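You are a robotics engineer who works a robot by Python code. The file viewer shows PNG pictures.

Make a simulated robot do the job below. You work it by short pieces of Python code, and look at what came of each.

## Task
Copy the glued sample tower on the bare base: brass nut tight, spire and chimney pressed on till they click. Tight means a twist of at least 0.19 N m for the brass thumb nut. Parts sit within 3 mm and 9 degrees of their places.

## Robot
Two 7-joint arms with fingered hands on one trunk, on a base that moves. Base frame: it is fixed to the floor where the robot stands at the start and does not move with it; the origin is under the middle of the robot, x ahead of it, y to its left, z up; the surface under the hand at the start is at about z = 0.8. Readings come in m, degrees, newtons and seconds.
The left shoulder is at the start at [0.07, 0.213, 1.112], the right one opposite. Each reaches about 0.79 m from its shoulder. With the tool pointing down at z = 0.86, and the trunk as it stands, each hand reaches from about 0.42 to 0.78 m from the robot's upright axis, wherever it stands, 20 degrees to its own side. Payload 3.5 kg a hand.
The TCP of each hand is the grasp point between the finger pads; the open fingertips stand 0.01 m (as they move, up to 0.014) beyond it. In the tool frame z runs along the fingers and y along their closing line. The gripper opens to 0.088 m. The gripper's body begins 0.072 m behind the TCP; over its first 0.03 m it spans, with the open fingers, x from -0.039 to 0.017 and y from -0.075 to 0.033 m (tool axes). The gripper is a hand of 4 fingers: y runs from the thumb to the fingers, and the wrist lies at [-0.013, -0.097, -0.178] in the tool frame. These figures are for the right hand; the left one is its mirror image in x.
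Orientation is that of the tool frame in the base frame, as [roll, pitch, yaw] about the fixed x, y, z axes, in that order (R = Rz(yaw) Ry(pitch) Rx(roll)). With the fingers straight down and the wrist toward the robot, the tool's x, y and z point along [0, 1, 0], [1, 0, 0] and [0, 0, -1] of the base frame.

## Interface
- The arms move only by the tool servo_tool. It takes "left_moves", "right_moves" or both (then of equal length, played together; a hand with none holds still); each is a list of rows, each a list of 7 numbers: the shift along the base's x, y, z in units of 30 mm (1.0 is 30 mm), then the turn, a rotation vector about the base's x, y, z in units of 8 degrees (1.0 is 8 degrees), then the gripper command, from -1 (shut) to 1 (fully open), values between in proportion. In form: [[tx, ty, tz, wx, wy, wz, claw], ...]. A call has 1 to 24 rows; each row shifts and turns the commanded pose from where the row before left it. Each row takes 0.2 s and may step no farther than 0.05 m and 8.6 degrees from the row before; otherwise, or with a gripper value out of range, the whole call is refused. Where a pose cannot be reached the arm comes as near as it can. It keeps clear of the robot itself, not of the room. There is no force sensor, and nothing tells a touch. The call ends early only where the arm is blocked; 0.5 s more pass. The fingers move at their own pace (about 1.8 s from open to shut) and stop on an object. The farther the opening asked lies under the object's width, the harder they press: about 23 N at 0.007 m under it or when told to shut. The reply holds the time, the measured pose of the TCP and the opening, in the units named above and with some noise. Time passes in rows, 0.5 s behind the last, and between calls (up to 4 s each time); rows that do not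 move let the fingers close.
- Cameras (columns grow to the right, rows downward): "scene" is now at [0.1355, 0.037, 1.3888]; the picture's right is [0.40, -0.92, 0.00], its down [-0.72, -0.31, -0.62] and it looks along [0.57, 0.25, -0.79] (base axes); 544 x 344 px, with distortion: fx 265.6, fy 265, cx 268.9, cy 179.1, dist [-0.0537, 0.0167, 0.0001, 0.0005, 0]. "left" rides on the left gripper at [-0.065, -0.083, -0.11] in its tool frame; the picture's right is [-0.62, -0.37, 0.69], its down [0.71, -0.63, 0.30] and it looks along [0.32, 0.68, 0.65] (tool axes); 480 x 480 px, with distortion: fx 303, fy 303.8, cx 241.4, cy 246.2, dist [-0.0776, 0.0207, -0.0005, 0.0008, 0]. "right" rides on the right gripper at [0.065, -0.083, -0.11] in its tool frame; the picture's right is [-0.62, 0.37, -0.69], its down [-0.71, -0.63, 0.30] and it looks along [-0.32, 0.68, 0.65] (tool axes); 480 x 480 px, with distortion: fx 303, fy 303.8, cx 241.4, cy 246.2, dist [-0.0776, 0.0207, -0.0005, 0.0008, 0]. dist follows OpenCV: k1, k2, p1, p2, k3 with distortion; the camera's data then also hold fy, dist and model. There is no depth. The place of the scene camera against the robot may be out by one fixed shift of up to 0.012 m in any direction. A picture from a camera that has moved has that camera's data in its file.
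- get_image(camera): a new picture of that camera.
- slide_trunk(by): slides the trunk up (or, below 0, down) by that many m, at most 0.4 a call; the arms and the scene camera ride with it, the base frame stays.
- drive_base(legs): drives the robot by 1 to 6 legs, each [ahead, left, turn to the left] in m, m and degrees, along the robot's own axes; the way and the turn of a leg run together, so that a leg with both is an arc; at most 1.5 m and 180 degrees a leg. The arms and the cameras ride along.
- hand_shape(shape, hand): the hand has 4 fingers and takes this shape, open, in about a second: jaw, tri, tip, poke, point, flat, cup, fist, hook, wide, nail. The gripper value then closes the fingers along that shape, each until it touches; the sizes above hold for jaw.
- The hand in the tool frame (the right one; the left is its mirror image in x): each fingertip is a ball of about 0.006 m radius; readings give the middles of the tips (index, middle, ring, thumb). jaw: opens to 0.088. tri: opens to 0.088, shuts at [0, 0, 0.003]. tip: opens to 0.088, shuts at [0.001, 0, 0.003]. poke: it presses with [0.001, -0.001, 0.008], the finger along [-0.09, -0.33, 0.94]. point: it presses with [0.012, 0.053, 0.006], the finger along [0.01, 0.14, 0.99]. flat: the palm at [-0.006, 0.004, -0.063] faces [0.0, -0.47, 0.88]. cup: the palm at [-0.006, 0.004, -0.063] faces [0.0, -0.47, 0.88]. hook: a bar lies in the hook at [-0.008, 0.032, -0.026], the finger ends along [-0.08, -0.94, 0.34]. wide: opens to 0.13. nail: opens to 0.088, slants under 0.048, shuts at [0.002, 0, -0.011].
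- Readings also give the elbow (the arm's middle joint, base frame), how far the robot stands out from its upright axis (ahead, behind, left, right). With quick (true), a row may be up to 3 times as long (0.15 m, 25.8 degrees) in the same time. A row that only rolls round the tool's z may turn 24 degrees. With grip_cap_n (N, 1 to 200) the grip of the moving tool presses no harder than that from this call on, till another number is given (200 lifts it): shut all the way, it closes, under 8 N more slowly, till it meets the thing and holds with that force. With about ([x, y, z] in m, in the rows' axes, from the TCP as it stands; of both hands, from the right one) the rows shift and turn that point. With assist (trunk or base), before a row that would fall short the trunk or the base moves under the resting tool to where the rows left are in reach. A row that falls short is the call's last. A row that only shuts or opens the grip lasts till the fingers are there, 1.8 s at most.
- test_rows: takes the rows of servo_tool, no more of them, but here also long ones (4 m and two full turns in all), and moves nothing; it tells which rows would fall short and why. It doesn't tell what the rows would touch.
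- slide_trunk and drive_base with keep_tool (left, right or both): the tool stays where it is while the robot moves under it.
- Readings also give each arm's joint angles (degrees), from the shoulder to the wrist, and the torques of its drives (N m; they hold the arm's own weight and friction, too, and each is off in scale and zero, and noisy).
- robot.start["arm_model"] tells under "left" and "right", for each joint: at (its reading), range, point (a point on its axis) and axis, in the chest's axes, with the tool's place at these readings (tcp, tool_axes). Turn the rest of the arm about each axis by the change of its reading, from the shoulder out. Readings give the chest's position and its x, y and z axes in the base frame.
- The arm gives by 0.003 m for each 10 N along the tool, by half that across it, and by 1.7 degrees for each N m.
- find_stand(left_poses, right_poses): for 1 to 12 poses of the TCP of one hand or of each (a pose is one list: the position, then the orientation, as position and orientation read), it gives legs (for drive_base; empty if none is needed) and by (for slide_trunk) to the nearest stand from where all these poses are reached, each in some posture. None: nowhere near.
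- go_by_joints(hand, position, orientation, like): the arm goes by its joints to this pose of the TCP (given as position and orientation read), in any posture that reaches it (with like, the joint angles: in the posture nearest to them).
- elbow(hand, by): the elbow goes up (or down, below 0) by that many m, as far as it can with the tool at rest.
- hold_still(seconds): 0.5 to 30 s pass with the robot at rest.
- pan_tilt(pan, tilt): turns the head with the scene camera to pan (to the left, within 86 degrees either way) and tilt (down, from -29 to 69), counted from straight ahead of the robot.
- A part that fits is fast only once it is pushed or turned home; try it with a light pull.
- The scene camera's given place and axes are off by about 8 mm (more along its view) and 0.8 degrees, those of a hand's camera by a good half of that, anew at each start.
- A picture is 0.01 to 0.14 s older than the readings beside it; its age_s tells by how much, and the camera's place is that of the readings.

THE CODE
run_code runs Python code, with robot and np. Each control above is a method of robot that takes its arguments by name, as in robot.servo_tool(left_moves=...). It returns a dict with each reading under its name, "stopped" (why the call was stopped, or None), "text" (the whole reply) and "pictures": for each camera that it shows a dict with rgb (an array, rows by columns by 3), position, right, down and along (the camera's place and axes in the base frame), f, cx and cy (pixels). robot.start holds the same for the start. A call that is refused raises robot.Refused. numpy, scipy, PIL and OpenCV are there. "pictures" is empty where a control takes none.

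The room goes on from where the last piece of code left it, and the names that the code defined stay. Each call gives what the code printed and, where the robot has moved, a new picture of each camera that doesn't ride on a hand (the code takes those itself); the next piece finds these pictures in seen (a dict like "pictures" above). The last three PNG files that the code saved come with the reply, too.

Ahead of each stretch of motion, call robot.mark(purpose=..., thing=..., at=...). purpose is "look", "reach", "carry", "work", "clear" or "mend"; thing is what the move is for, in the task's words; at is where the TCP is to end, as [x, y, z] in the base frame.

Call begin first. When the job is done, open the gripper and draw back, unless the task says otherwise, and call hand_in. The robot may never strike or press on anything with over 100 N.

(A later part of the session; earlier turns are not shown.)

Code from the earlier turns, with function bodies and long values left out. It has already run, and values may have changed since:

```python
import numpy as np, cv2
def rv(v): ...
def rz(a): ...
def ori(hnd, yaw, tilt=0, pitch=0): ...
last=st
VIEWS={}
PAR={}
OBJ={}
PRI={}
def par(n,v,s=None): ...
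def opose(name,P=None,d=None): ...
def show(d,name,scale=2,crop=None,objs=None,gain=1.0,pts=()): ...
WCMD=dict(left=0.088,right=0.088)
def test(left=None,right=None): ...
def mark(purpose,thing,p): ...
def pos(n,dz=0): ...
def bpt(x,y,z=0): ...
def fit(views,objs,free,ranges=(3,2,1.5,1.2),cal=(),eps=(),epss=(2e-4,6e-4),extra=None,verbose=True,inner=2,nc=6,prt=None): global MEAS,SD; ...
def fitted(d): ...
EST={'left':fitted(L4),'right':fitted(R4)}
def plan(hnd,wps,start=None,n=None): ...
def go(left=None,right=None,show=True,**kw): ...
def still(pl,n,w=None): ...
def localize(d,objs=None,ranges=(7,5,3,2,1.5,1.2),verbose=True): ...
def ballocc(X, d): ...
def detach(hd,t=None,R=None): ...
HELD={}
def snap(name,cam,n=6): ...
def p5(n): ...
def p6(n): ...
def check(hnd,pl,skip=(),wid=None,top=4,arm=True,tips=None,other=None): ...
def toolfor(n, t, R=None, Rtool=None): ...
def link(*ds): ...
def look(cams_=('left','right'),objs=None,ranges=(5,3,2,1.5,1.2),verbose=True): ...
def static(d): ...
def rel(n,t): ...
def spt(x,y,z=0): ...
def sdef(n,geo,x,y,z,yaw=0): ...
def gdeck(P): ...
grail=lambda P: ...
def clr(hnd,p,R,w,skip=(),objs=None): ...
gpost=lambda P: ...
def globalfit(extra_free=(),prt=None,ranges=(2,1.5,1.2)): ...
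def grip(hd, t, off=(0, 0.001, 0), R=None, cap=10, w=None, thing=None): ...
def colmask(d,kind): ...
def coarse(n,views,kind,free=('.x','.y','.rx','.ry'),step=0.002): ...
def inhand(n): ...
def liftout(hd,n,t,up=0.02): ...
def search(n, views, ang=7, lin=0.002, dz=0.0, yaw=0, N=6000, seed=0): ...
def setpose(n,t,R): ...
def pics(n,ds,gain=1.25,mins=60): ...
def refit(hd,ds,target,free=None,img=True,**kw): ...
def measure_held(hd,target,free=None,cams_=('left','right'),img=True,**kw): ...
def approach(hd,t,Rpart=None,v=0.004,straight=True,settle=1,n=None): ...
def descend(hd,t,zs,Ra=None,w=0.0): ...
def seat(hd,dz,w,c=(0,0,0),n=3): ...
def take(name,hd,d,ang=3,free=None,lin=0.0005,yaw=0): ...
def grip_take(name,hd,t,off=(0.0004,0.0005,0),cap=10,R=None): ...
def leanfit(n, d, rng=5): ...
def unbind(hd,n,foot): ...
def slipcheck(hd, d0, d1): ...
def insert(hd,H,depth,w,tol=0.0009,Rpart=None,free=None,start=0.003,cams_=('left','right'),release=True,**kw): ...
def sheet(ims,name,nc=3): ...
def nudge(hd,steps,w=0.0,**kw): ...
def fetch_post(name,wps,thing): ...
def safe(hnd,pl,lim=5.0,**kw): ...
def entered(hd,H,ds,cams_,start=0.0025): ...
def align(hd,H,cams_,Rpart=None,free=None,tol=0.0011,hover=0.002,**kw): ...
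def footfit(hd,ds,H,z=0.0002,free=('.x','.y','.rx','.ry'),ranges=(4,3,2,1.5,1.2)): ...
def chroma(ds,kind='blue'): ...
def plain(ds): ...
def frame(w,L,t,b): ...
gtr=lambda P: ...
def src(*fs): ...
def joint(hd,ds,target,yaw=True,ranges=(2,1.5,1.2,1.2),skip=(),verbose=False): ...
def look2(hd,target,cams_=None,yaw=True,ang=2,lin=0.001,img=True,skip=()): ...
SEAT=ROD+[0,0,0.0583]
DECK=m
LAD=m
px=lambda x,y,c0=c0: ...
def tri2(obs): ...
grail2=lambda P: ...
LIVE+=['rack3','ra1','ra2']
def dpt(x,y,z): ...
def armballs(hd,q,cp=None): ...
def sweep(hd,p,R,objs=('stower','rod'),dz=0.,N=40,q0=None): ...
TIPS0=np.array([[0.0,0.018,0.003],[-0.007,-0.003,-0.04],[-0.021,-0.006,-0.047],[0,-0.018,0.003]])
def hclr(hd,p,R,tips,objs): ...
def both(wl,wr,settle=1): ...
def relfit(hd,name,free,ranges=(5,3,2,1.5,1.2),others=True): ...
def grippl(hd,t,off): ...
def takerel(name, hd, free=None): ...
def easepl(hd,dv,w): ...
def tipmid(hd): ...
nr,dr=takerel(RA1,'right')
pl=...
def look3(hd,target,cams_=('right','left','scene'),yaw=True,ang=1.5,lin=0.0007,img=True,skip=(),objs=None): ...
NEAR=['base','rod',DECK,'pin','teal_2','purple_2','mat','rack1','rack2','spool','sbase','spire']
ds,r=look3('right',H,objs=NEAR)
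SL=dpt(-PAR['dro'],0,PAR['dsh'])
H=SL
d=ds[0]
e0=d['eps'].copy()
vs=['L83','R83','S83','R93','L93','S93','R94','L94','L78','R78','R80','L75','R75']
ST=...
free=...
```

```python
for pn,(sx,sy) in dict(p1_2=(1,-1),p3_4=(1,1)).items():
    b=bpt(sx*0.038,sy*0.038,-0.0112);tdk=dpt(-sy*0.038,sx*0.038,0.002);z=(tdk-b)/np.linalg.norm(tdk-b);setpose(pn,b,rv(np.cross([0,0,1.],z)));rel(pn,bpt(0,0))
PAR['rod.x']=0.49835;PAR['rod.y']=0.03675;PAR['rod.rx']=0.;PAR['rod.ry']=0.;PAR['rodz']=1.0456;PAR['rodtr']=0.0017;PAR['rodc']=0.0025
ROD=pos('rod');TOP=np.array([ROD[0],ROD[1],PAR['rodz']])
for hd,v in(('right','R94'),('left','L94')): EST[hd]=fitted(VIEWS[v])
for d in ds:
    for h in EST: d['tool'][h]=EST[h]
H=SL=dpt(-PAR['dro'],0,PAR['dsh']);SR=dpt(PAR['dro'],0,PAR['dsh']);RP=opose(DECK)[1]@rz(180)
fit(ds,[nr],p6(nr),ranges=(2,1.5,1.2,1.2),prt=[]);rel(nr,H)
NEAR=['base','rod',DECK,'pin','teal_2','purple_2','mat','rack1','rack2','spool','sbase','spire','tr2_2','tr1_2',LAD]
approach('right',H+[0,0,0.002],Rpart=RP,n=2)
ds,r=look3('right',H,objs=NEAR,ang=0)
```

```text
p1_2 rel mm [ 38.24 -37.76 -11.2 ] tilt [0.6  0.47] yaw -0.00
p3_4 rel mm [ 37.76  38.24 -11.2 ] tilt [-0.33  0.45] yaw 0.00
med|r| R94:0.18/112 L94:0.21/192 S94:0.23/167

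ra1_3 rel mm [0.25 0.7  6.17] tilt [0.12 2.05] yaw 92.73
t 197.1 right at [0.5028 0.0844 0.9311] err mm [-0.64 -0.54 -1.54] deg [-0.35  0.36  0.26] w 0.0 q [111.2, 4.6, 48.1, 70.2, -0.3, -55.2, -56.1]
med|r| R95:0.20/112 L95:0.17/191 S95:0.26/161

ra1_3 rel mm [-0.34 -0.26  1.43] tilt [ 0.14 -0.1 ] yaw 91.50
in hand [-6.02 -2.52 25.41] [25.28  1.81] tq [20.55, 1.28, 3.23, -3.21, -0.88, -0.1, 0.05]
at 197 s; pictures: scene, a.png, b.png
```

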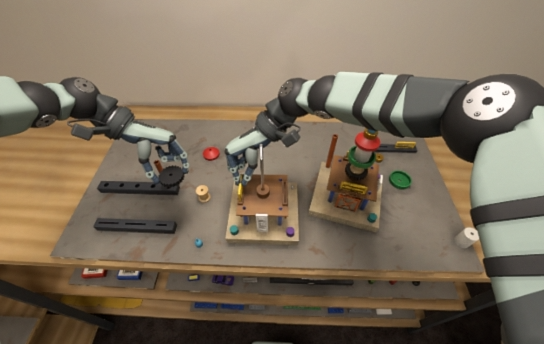

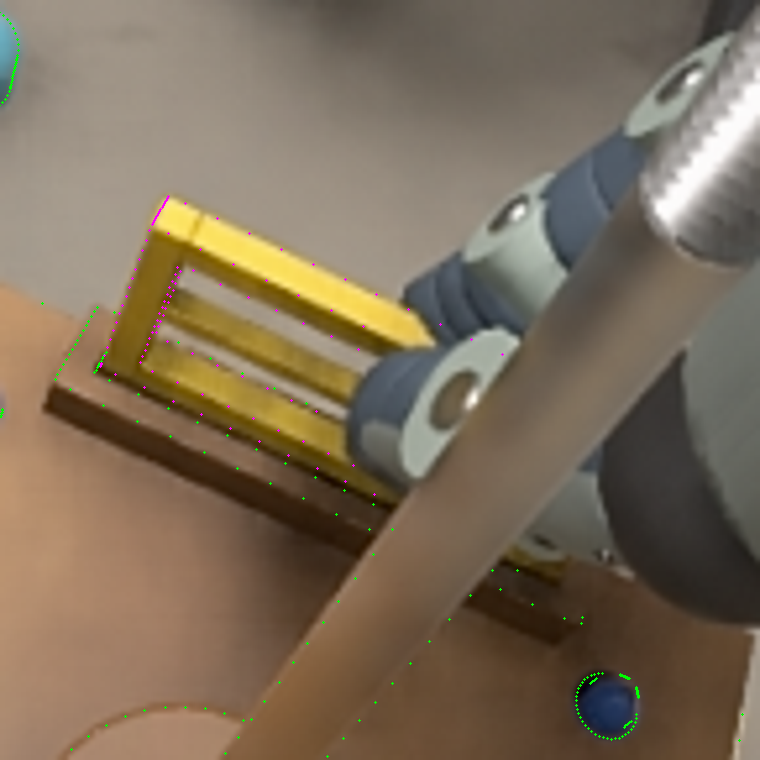

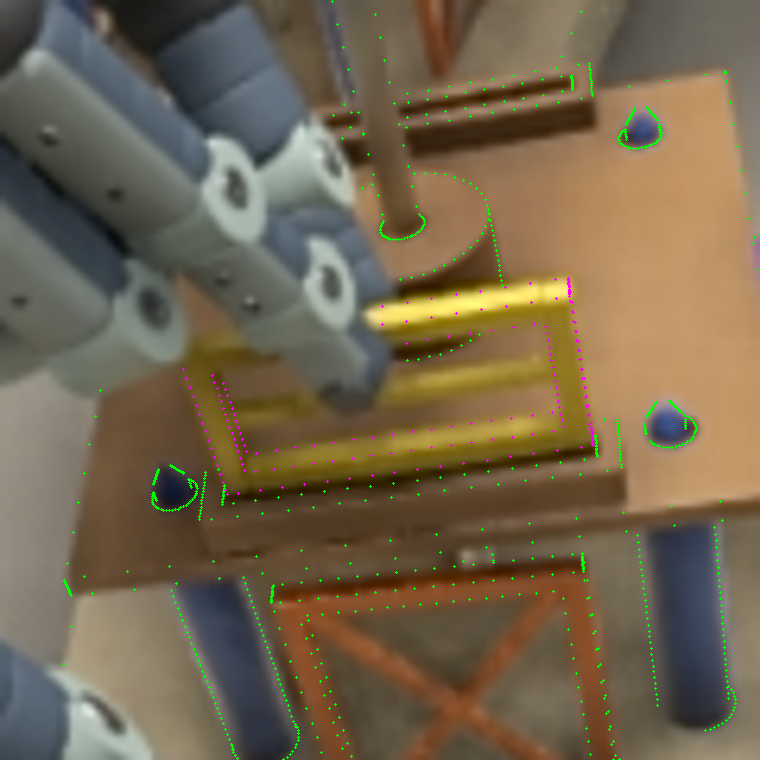

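```python
d0=ds;nudge('right',[(0.25,0.2,-0.4),(0,0,-0.9),(0,0,-1.3),(0,0,-1.3)])
ds,r=look3('right',H,objs=NEAR,ang=0);slipcheck('right',d0[0],ds[0])
```

```text
t 198.2 right at [0.5024 0.0851 0.9278] err mm [-0.99  0.32  0.21] deg [-0.12  0.15  0.05] w 0.0 q [110.7, 4.5, 47.8, 70.1, -0.5, -55.0, -56.4]
med|r| R96:0.17/100 L96:0.13/155 S96:0.33/146

ra1_3 rel mm [-0.27 -0.21 -2.04] tilt [0.26 0.75] yaw 91.81
in hand [-5.94 -2.26 25.55] [25.12  2.52] tq [20.96, 0.78, 3.6, -3.31, -0.91, -0.02, 0.07]
slip px median 0.41 75% 0.77 n 100
at 198 s; pictures: scene, a.png, b.png
```

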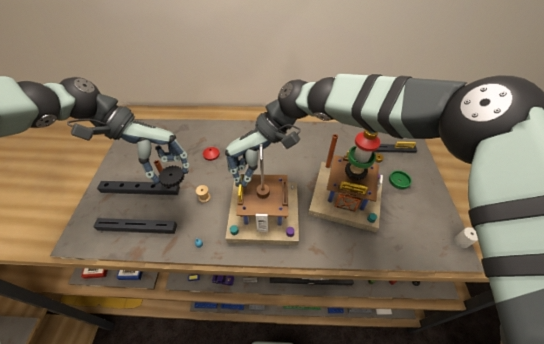

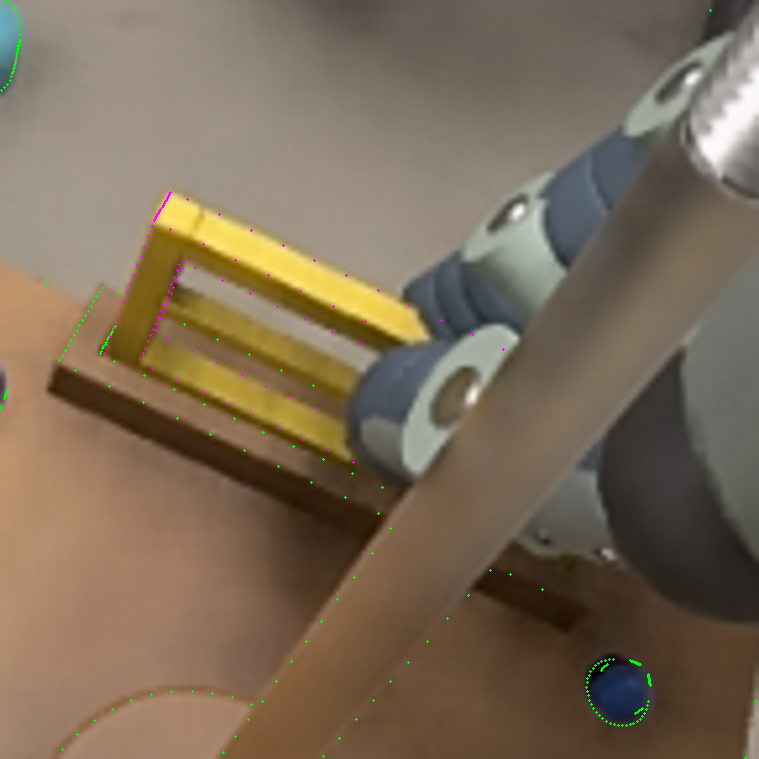

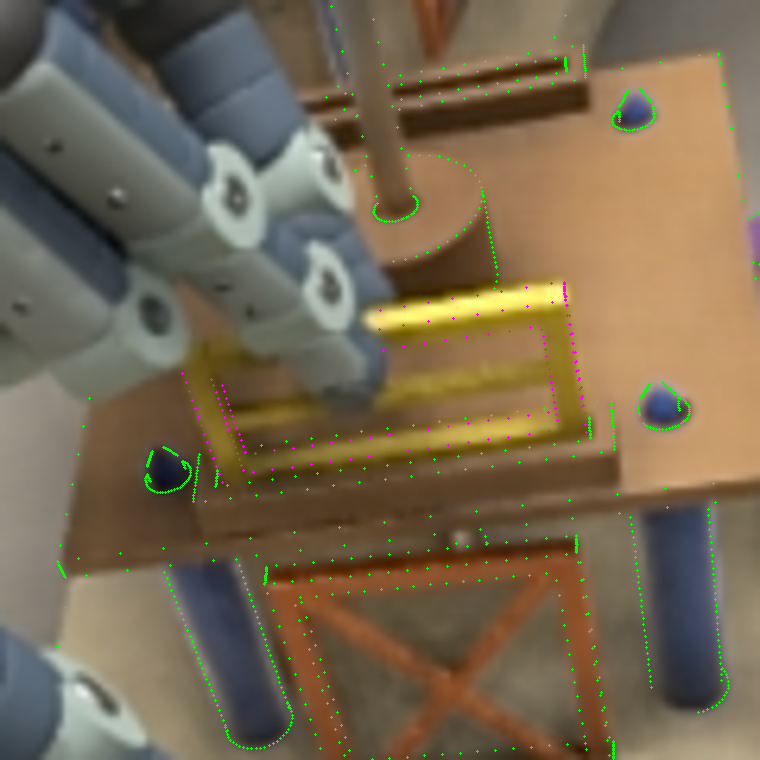

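```python
seat('right',0.0047,0.015,c=(0.0002,0,0),n=2)
RAILL=detach('right',H-[0,0,PAR['dsh']-PAR['dt']],RP)
ds=look(('right','left'),objs=NEAR,verbose=False);fit(ds,[RAILL],p6(RAILL),ranges=(2,1.5,1.2));rel(RAILL,H);pics(RAILL,ds);print(last['right_fingertips'])
NEAR.append(RAILL)
er=EST['right'][0];Rr=ori('right',0.3,-10);t,R=opose('ra2');tpr=t+R@[0,0,PAR['rH']-0.002];gr=tpr-Rr@np.array([0,-0.0005,0.003])
wr=[dict(p=er+[0.004,0.002,0.028],v=0.014,r=0.012),dict(p=[0.553,0.07,0.985],v=0.03,r=0.03),dict(p=[0.64,-0.08,1.05],R=ori('right',60,22),v=0.045,r=0.05),dict(p=[0.715,-0.31,1.02],R=ori('right',8,0),w=0.022,v=0.045,r=0.07),dict(p=gr+[0,0,0.04],R=Rr,v=0.04,r=0.02),dict(p=gr+[0,0,0.014],v=0.02,r=0.008),dict(p=gr+[0,0,0.001],v=0.012)]
pl=still(plan('right',wr),1);check('right',pl,top=6);test(right=pl)
for i in (5,8,11,14,17,21): print(i,np.round(pl[i][0],2),sweep('right',pl[i][0],pl[i][1],N=8))
```

```text
t 200.3 right at [0.5012 0.0864 0.9224] err mm [-2.31  2.02 -1.02] deg [0.04 0.34 0.03] w 0.0147 q [110.2, 4.3, 47.6, 70.0, -0.7, -54.6, -56.6]
med|r| R97:0.29/81 L97:0.19/93
ra1_4.x=-0.54(0.55)  ra1_4.y=0.59(0.09)  ra1_4.z=0.55(0.07)  ra1_4.rx=-0.50(0.25)  ra1_4.ry=1.00(1.20)  ra1_4.yaw=0.51(0.25)
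ra1_4 rel mm [-0.58 -0.56 -6.45] tilt [-0.55  0.98] yaw 91.74
[[-0.0001, 0.0135, 0.0041], [-0.0068, -0.0026, -0.0396], [-0.0205, -0.0057, -0.0468], [0.0001, -0.0137, 0.0024]]
right rows 23 margin 25 err 0.0000 [('ra1_4', 4.1, 0, 10), ('ra2', 8.9, 21, 10), ('rod', 11.9, 0, 4), ('rack3', 12.9, 21, 21), ('deck_10', 13.6, 0, 10), ('mat', 22.7, 21, 21)]
right every row is in reach
right fingertips at the last pose, as now bent (base frame): [[0.825, -0.048, 0.843], [0.81, -0.054, 0.887], [0.812, -0.067, 0.896], [0.8, -0.058, 0.845]]
5 [0.57 0.05 1.  ] [(np.float64(1.09), np.float64(-0.14), 0, -5), (np.float64(1.191), np.float64(-0.19), 23, 77), (np.float64(1.196), np.float64(-0.2), 25, 71), (np.float64(1.199), np.float64(-0.21), 26, 66), (np.float64(1.2), np.float64(-0.21), 25, 45), (np.float64(1.2), np.float64(-0.21), 26, 64), (np.float64(1.201), np.float64(-0.21), 26, 48), (np.float64(1.201), np.float64(-0.21), 26, 49)]
8 [ 0.63 -0.06  1.04] [(np.float64(1.122), np.float64(-0.21), 1, 27), (np.float64(1.212), np.float64(-0.23), 31, 102), (np.float64(1.215), np.float64(-0.24), 33, 102), (np.float64(1.221), np.float64(-0.25), 35, 98), (np.float64(1.223), np.float64(-0.26), 36, 86), (np.float64(1.223), np.float64(-0.26), 36, 96), (np.float64(1.224), np.float64(-0.26), 36, 87)]
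11 [ 0.67 -0.16  1.04] [(np.float64(1.167), np.float64(-0.28), 11, 123), (np.float64(1.219), np.float64(-0.28), 24, 126), (np.float64(1.225), np.float64(-0.29), 32, 126), (np.float64(1.242), np.float64(-0.3), 44, 126), (np.float64(1.246), np.float64(-0.3), 44, 125), (np.float64(1.255), np.float64(-0.3), 42, 124), (np.float64(1.256), np.float64(-0.3), 42, 124)]
14 [ 0.7  -0.26  1.03] [(np.float64(1.188), np.float64(-0.3), 1, 145), (np.float64(1.204), np.float64(-0.32), 15, 145), (np.float64(1.222), np.float64(-0.33), 28, 145), (np.float64(1.251), np.float64(-0.33), 44, 145), (np.float64(1.254), np.float64(-0.33), 43, 145), (np.float64(1.268), np.float64(-0.31), 40, 144), (np.float64(1.269), np.float64(-0.31), 40, 144)]
17 [ 0.72 -0.33  0.96] [(np.float64(1.161), np.float64(-0.35), 21, 132), (np.float64(1.186), np.float64(-0.35), 31, 131), (np.float64(1.225), np.float64(-0.33), 48, 122), (np.float64(1.228), np.float64(-0.33), 48, 122), (np.float64(1.239), np.float64(-0.31), 44, 122), (np.float64(1.241), np.float64(-0.31), 43, 122)]
21 [ 0.73 -0.36  0.85] [(np.float64(1.098), np.float64(-0.34), 33, 102), (np.float64(1.125), np.float64(-0.34), 41, 92), (np.float64(1.157), np.float64(-0.32), 47, 79), (np.float64(1.163), np.float64(-0.31), 45, 79), (np.float64(1.167), np.float64(-0.31), 43, 79), (np.float64(1.17), np.float64(-0.3), 41, 79)]
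at 200 s; pictures: scene, a.png, b.png
```

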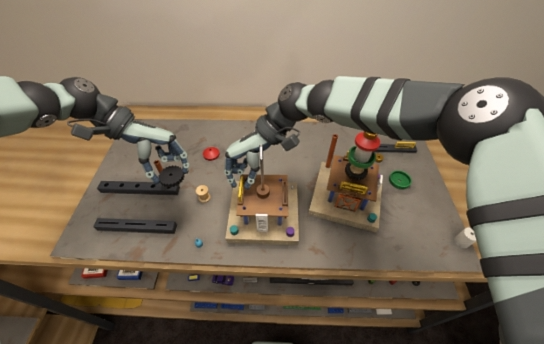

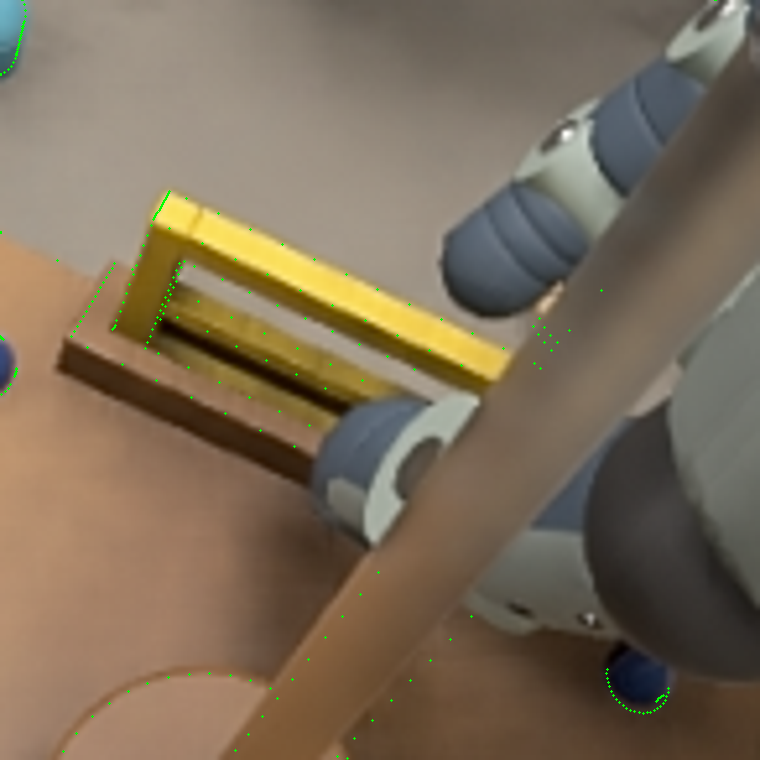

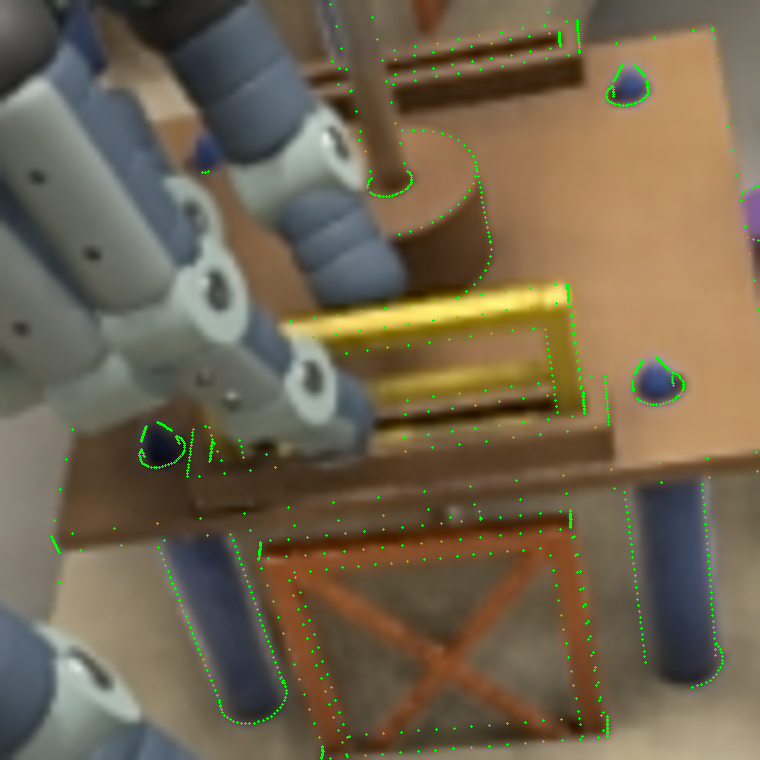

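```python
mark('reach','second yellow rail',gr)
go(right=pl)
dr=relfit('right','ra2',('.x','.y','.yaw'),ranges=(3,2,1.5,1.2))
t,R=opose('ra2');tpr=t+R@[0,0,PAR['rH']-0.002];print('target - tips',(tpr-tipmid('right'))*1e3,last['right_fingertips']);show(dr,'a.png',2,gain=1.2)
dl,dsn=look(('left','scene'),objs=[o for o in NEAR if o!='rod'])
show(dl,'b.png',5,(190,10,370,290),gain=1.2)
x0={k:PAR[k] for k in('rod.x','rod.y','rod.rx','rod.ry','rodr')}
fit([dl,dsn],['rod'],['rod.x','rod.y','rodr'],ranges=(2,1.5,1.2));PAR.update(x0)
```

```text
t 205.8 right at [ 0.7325 -0.3571  0.8449] err mm [1.98 1.56 0.19] deg [ 0.59 -0.46 -0.16] w 0.0212 q [106.9, 22.2, 20.1, 52.3, 18.3, -13.4, -38.8]
R98 med 0.30 n 213 eps [ 1.2  0.7 -1.  -1.4  3.3 -2.9] sd [0.15 0.1  0.07 0.63 0.85 0.59]
    right fit-plan mm [1.32 0.43 2.01] deg [ 0.33 -0.49 -0.16]
med|r| R98:0.20/79
ra2.x=730.49(0.08)  ra2.y=-359.15(0.07)  ra2.yaw=0.71(0.30)
target - tips [-1.5551 -0.1898 -3.0951] [[-0.0001, 0.0175, 0.0042], [-0.0068, -0.0026, -0.0396], [-0.0208, -0.0064, -0.0461], [-0.0003, -0.0172, 0.0017]]
L99 med 0.22 n 1582 eps [ 0.1  0.9 -0.4 -0.2  0.5  0.2] sd [0.13 0.11 0.08 0.35 0.38 0.35]
    left fit-plan mm [ 0.15 -0.69  0.11] deg [0.03 0.06 0.01]
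S99 med 0.17 n 2158 eps [-0.1 -1.  -0.1 -1.4  0.1 -0.2] sd [0.26 0.4  0.19 0.63 0.4  0.27]
med|r| L99:0.30/187 S99:0.21/196
rod.x=498.67(0.05)  rod.y=36.70(0.13)  rodr=2.68(0.04)
at 206 s; pictures: scene, a.png, b.png
```

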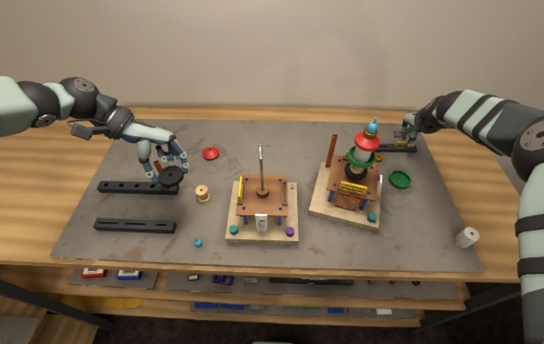

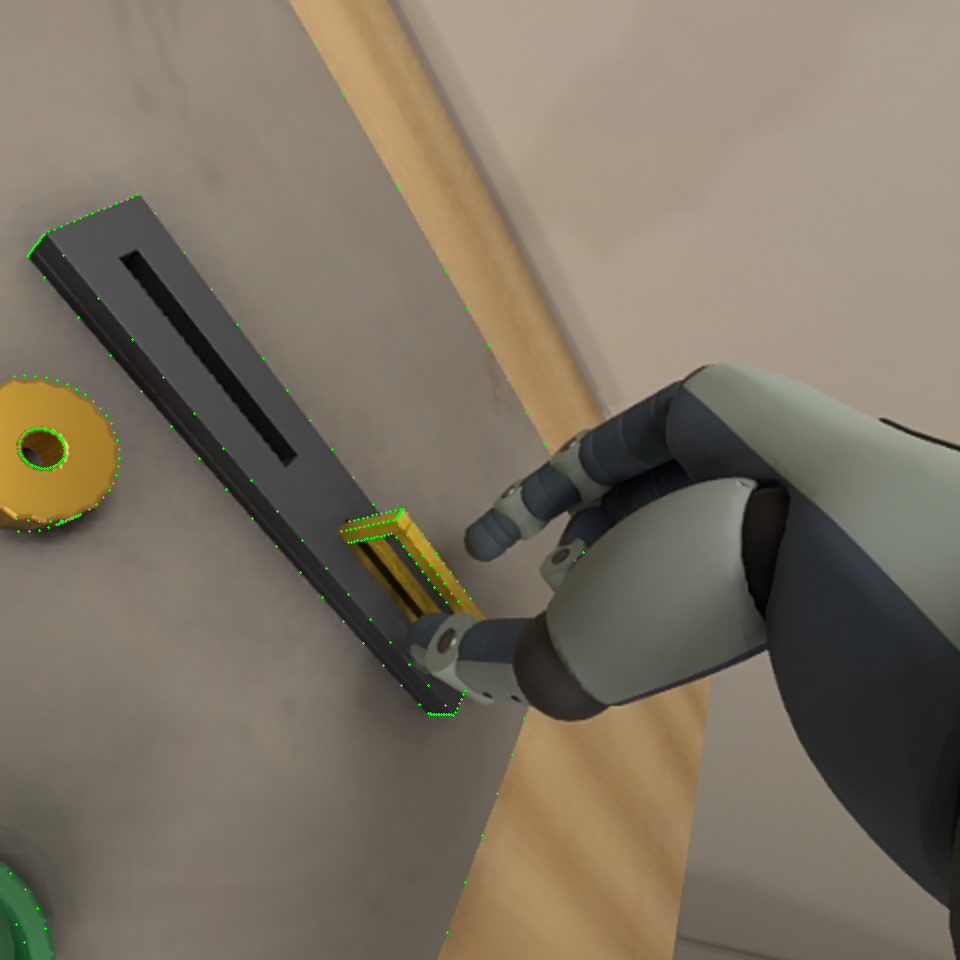

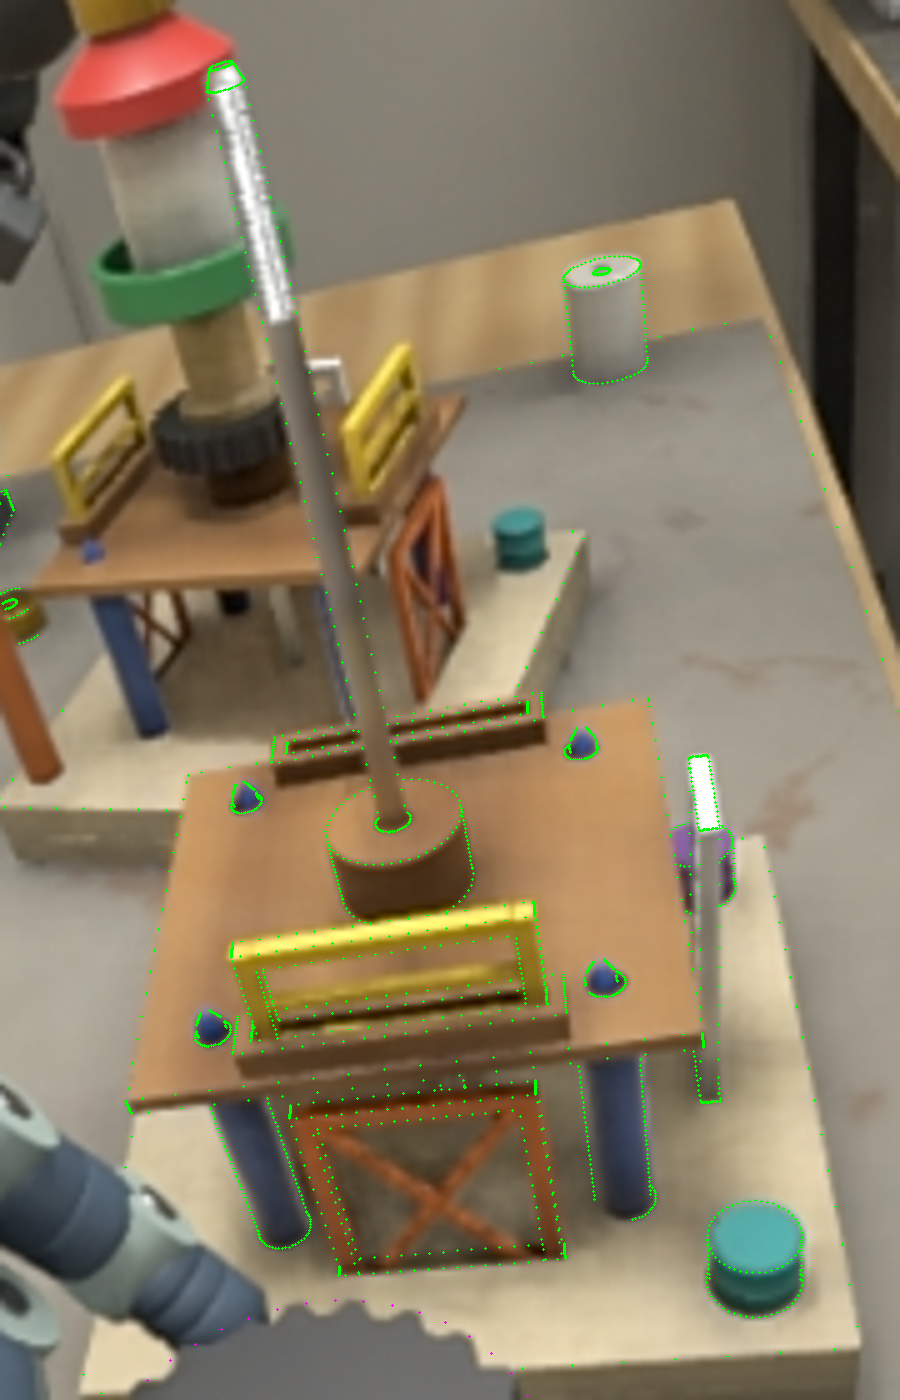

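```python
def centre(hd,dv,close=False,cap=5):
    p,R=EST[hd];q=p+np.array(dv);w=WCMD[hd];pl=[(p,R,w),(q+[0,0,-0.3*dv[2]],R,w),(q,R,w),(q,R,w)]
    go(**{hd:pl})
def shut(hd,cap=5,dv=(0,0,0)):
    p,R=EST[hd];q=p+np.array(dv);w=WCMD[hd];pl=[(p,R,w)]+([(q,R,w)] if np.any(dv) else [])+[(q,R,0.0)]
    go(**{hd:pl},grip_cap_n=cap);print(last[hd+'_fingertips'])
centre('right',(tpr-tipmid('right'))+[-0.0004,0,0])
dr=relfit('right','ra2',('.x','.y','.yaw'),ranges=(2,1.5,1.2))
t,R=opose('ra2');tpr=t+R@[0,0,PAR['rH']-0.002];r=tpr-tipmid('right');print('target - tips',r*1e3)
if abs(r[2])<0.0013 and abs(r[0])<0.0018:
    shut('right')
    nr,dr=takerel('ra2','right');search(nr,[dr],ang=6,lin=0.0015,yaw=2);fit([dr],[nr],[nr+k for k in('.x','.y','.ry','.yaw')],ranges=(2,1.5,1.2));inhand(nr);pics(nr,[dr])
```

```text
t 206.6 right at [ 0.7295 -0.3582  0.8423] err mm [-0.4   0.26 -1.29] deg [0.11 0.08 0.12] w 0.0212 q [106.8, 22.5, 20.1, 53.0, 18.0, -12.8, -38.8]
R100 med 0.30 n 211 eps [ 1.7 -0.3 -0.4 -0.   2.4 -0.2] sd [0.15 0.1  0.07 0.62 0.83 0.58]
    right fit-plan mm [ 0.31 -0.35  0.59] deg [ 0.01 -0.02  0.1 ]
med|r| R100:0.28/83
ra2.x=730.49(0.07)  ra2.y=-359.19(0.07)  ra2.yaw=0.79(0.29)
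target - tips [ 0.0971  0.32   -0.5905]
t 207.9 right at [ 0.7296 -0.3583  0.8427] err mm [-0.6   0.55 -1.54] deg [0.09 0.08 0.  ] w 0.0004 q [106.8, 22.5, 20.1, 53.0, 18.1, -12.8, -38.8]
[[0.001, 0.0046, 0.0044], [-0.0066, -0.0033, -0.0413], [-0.0209, -0.0073, -0.0477], [-0.0004, -0.0091, 0.0016]]
R101 med 0.28 n 217 eps [ 1.2  0.1 -0.3 -0.3  1.9  0. ] sd [0.15 0.1  0.06 0.59 0.82 0.57]
    right fit-plan mm [-0.34 -0.2  -0.18] deg [ 0.02  0.   -0.03]
ra2_1 origin in hand [ 4.51  0.35 27.52] axis at tips [0.34 0.57] lean [-9.59  0.51]
med|r| R101:0.22/73
ra2_1.x=0.09(0.34)  ra2_1.y=-0.01(0.10)  ra2_1.ry=-0.64(0.68)  ra2_1.yaw=-0.63(0.42)
ra2_1 origin in hand [ 4.25  0.01 27.52] axis at tips [ 0.26 -0.88] lean [-9.2  -2.06]
at 208 s; pictures: scene, a.png
```

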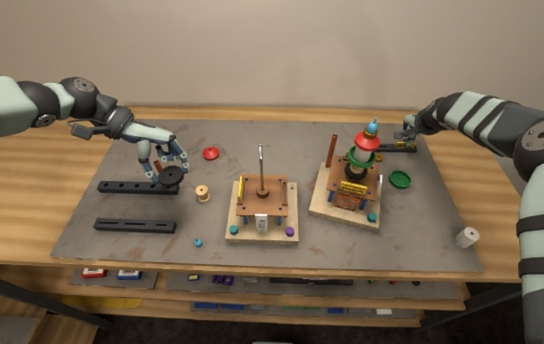

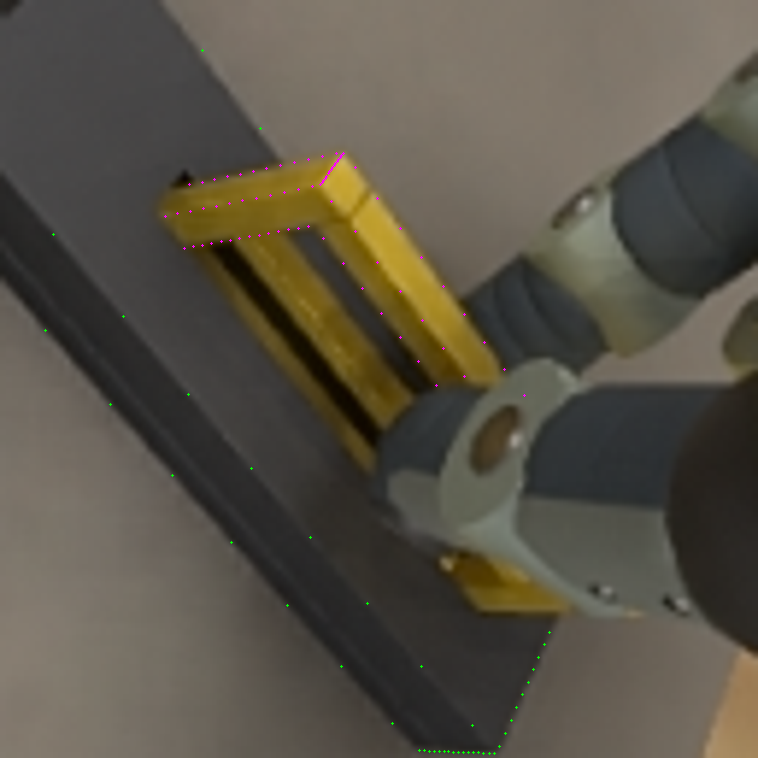

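```python
H=SR;a,Ra=toolfor(nr,H+[0,-0.002,0.009],R=RP);print(a,np.round(Ra,2));er=EST['right'][0]
wr=[dict(p=er+[0,0,0.018],v=0.009,r=0.005),dict(p=[0.715,-0.335,1.02],R=ori('right',8,-5),v=0.04,r=0.07),dict(p=[0.635,-0.11,1.075],R=ori('right',55,-5),v=0.045,r=0.06),dict(p=a+[0.012,-0.016,0.06],R=Ra,v=0.04,r=0.03),dict(p=a+[0,-0.003,0.016],v=0.02,r=0.01),dict(p=a,v=0.01)]
pl=still(plan('right',wr),1);safe('right',pl,8,top=6,skip=('rack3',));test(right=pl)
ok=True
for i in range(6,len(pl),3):
    s=sweep('right',pl[i][0],pl[i][1],N=8);print(i,np.round(pl[i][0],2),[x[3] for x in s]);ok&=min([x[3] for x in s]+[99])>20
print(ok)
if ok:
    mark('carry','second yellow rail',a-[0,-0.002,0.016]);go(right=pl)
    ds,r=look3('right',H,objs=NEAR,ang=5,lin=0.002)
```

```text
[ 0.4993 -0.0112  0.9413] [[-0.99 -0.01  0.16]
 [-0.02  1.   -0.03]
 [-0.16 -0.04 -0.99]]
right rows 23 margin 28 err 0.0000 [('deck_10', 9.0, 21, 'part'), ('rod', 11.9, 21, 22), ('mat', 12.0, 1, 'part'), ('p1_2', 17.6, 21, 'part'), ('p2_2', 17.9, 21, 'part'), ('tr1_2', 27.9, 21, 'part')]
right every row is in reach
right fingertips at the last pose, as now bent (base frame): [[0.463, 0.184, 0.936], [0.466, 0.178, 0.982], [0.479, 0.181, 0.991], [0.468, 0.172, 0.939]]
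6 [ 0.72 -0.33  0.99] [143, 138, 137, 137, 138, 138]
9 [ 0.68 -0.24  1.04] [131, 131, 131, 131, 131]
12 [ 0.64 -0.14  1.07] [120, 120, 120]
15 [ 0.57 -0.07  1.04] [90, 90, 90, 90, 90]
18 [ 0.51 -0.02  0.99] [66, 66, 66, 66, 66, 66]
21 [ 0.5  -0.01  0.95] [48, 48, 48, 48, 48, 48]
True
t 213.4 right at [ 0.4973 -0.0124  0.9392] err mm [-1.94 -1.23 -2.18] deg [ 0.08  0.19 -0.15] w 0.0 q [136.3, 14.9, 33.0, 107.6, -0.4, -21.5, -81.7]
med|r| R102:0.55/117 L102:0.24/179 S102:0.33/164

ra2_1 rel mm [-0.12 -3.46  9.56] tilt [-1.76  1.05] yaw 94.35
in hand [ 3.49 -1.11 25.55] [-7.33 -0.89] tq [16.47, 0.6, 2.34, -3.3, -0.87, 0.05, 0.03]
at 213 s; pictures: scene, a.png, b.png
```

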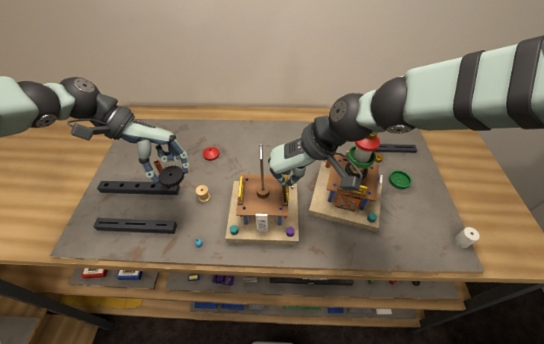

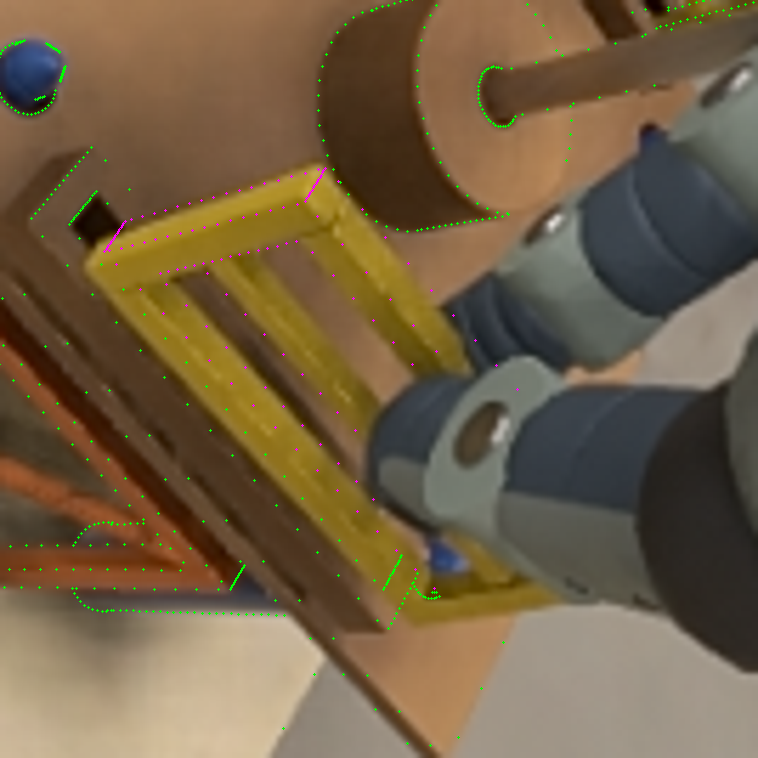

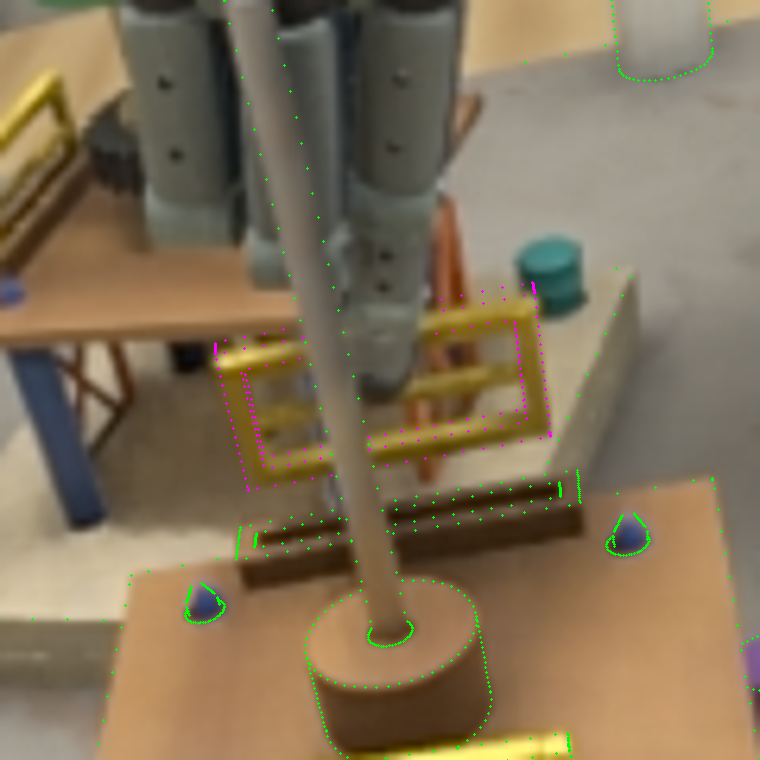

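```python
for sd in range(2): search(nr,ds,ang=12,lin=0.003,dz=0.003,yaw=5,N=20000,seed=sd)
fit(ds,[nr],p6(nr),ranges=(2,1.5,1.2,1.2),prt=[]);rel(nr,H);inhand(nr);print(last['right_fingertips']);pics(nr,ds)
```

```text
med|r| R102:0.49/121 L102:0.24/178 S102:0.31/163

ra2_1 rel mm [-0.02 -3.41  9.61] tilt [-2.06  1.29] yaw 94.81
ra2_1 origin in hand [ 3.39 -1.07 25.52] axis at tips [ 0.6  -1.32] lean [-7.03 -0.65]
[[0.0017, 0.0042, 0.0045], [-0.0073, -0.0019, -0.0471], [-0.0202, -0.0041, -0.0537], [0.0, -0.0075, 0.0024]]
at 213 s; pictures: a.png, b.png, c.png
```

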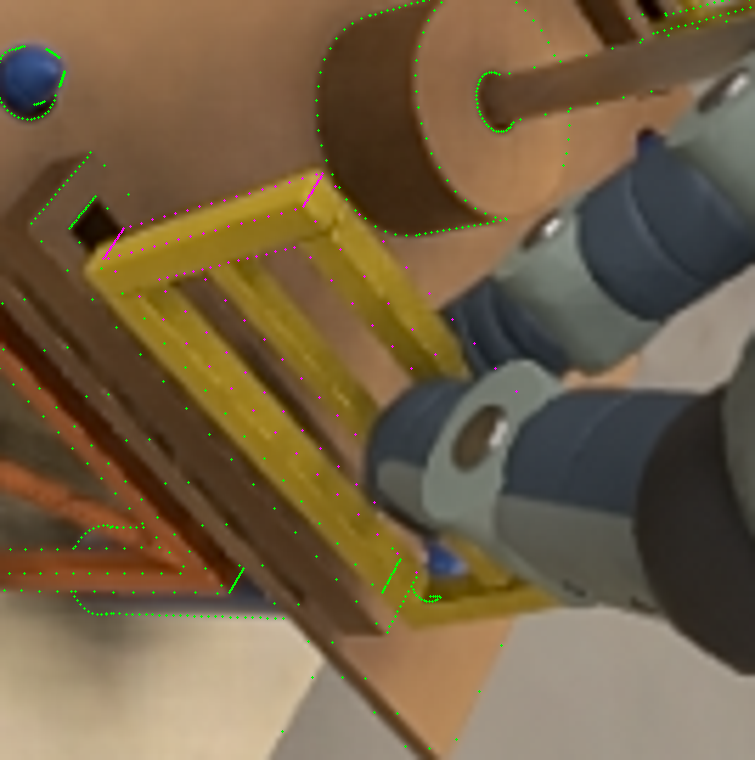

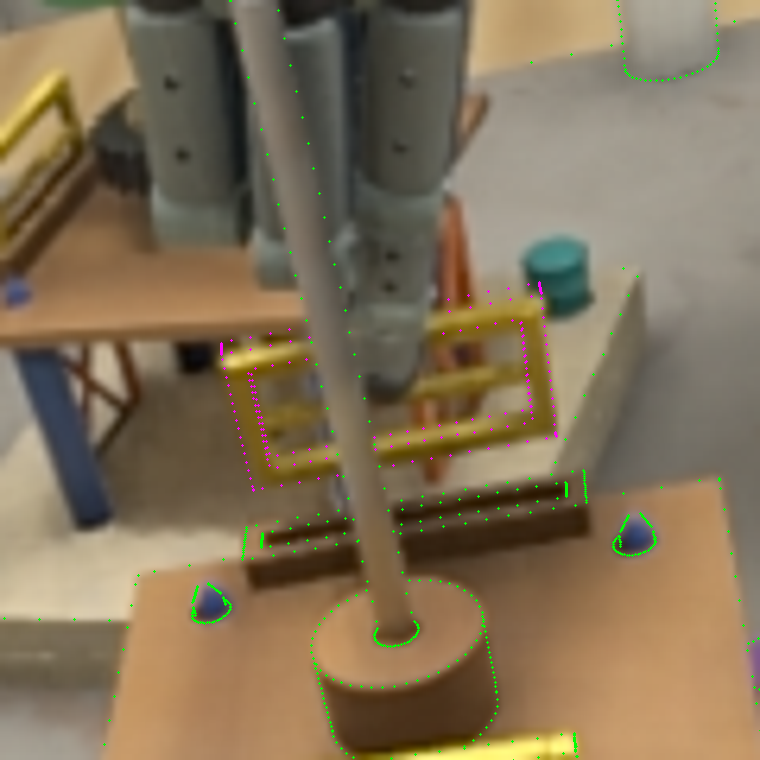

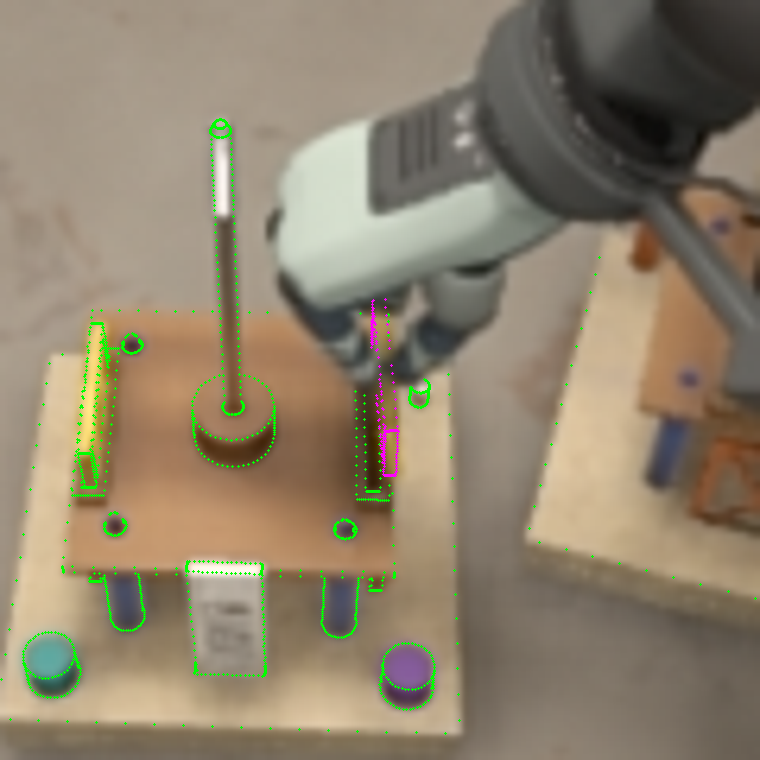

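```python
def multistart(n,ds,leans,dzs=(0,0.002),axis=(1,0,0),free=None):
    t0,R0=opose(n);best=[];c=np.array([0,0,0.003])
    for an in leans:
        for dz in dzs:
            Q=rv(np.radians(an)*np.array(axis,float));setpose(n,c+Q@(t0-c)+[0,0,dz],Q@R0)
            fit(ds,[n],free or p6(n),ranges=(2,1.5,1.2),verbose=False)
            s=np.mean([np.mean(np.minimum(np.abs(m['r']),0.8)) for m in MEAS]);best.append((s,an,dz)+opose(n))
    best.sort(key=lambda b:b[0]);print([(round(b[0],3),b[1],b[2]) for b in best[:5]]);setpose(n,best[0][3],best[0][4])
multistart(nr,ds[:2],(3,6,9,12,-6))
fit(ds,[nr],p6(nr),ranges=(1.5,1.2,1.2),prt=[]);rel(nr,H);inhand(nr);pics(nr,ds[:2])
```

```text
[(np.float64(0.247), 6, 0.002), (np.float64(0.247), 9, 0.002), (np.float64(0.247), 12, 0.002), (np.float64(0.292), 3, 0.002), (np.float64(0.373), 6, 0)]
med|r| R102:0.14/149 L102:0.17/210 S102:0.38/179

ra2_1 rel mm [-0.19 -6.62  7.9 ] tilt [-1.05  9.1 ] yaw 92.64
ra2_1 origin in hand [ 3.88 -4.22 27.28] axis at tips [ 0.41 -1.12] lean [-8.04  7.17]
at 213 s; pictures: a.png, b.png
```

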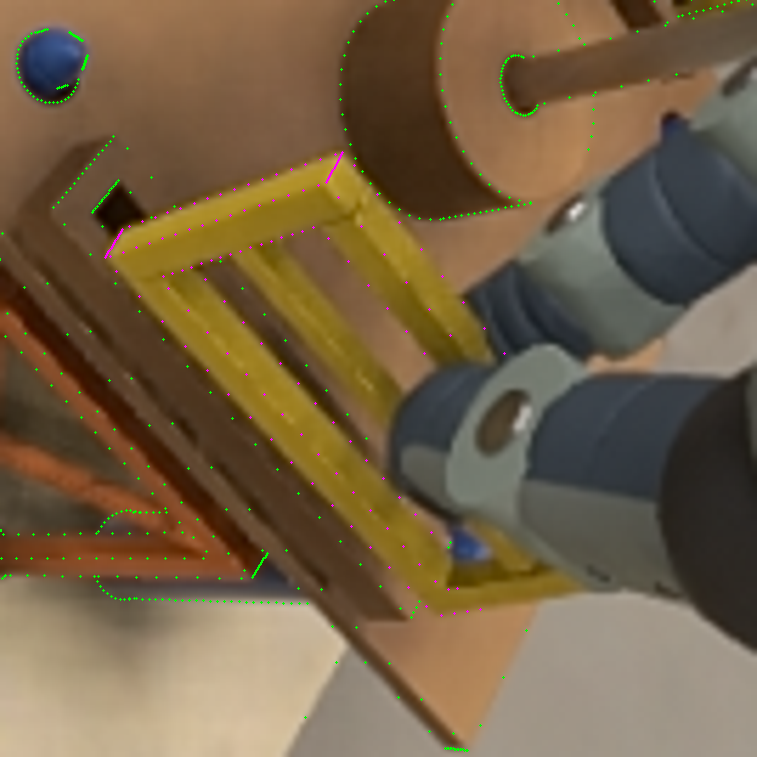

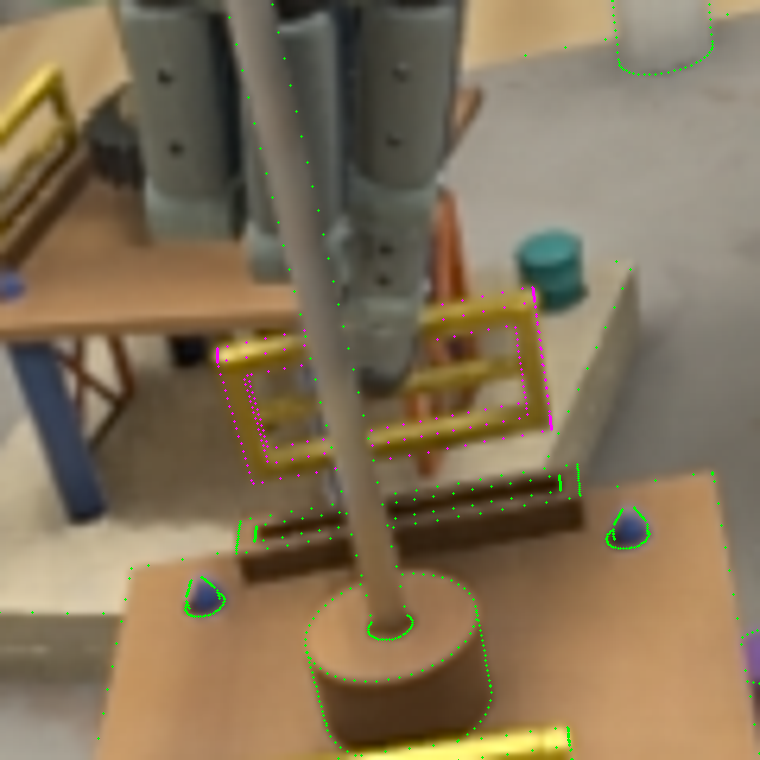

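```python
a,Ra=toolfor(nr,H+[0,0,0.003],R=RP);s=sweep('right',a-[0,0,0.010],Ra,N=10);print([x[3] for x in s],hclr('right',a-[0,0,0.010],Ra,TIPS0,['stower','rod',DECK]))
if min(x[3] for x in s)>12:
    pl=still(plan('right',[dict(p=a,R=Ra,v=0.004,a=3.5)],n=3),1);go(right=pl)
    ds,r=look3('right',H,objs=NEAR,ang=0)
```

```text
[20, 20, 20, 20, 20, 20, 20, 20, 20, 20] [(9, 'rod'), (12, 'deck_10'), (33, 'stower')]
t 214.7 right at [ 0.499  -0.0093  0.935 ] err mm [-0.45  0.16 -0.41] deg [-0.28  0.08 -0.12] w 0.0 q [132.2, 21.0, 32.6, 108.8, -5.9, -18.6, -83.5]
med|r| R103:0.17/149 L103:0.22/210 S103:0.26/166

ra2_1 rel mm [ 0.63 -0.73  2.89] tilt [0.03 0.55] yaw 90.95
in hand [ 3.79 -4.22 27.46] [-8.02  7.48] tq [16.85, -0.96, 2.57, -2.8, -0.91, 0.02, 0.06]
at 215 s; pictures: scene, a.png, b.png
```

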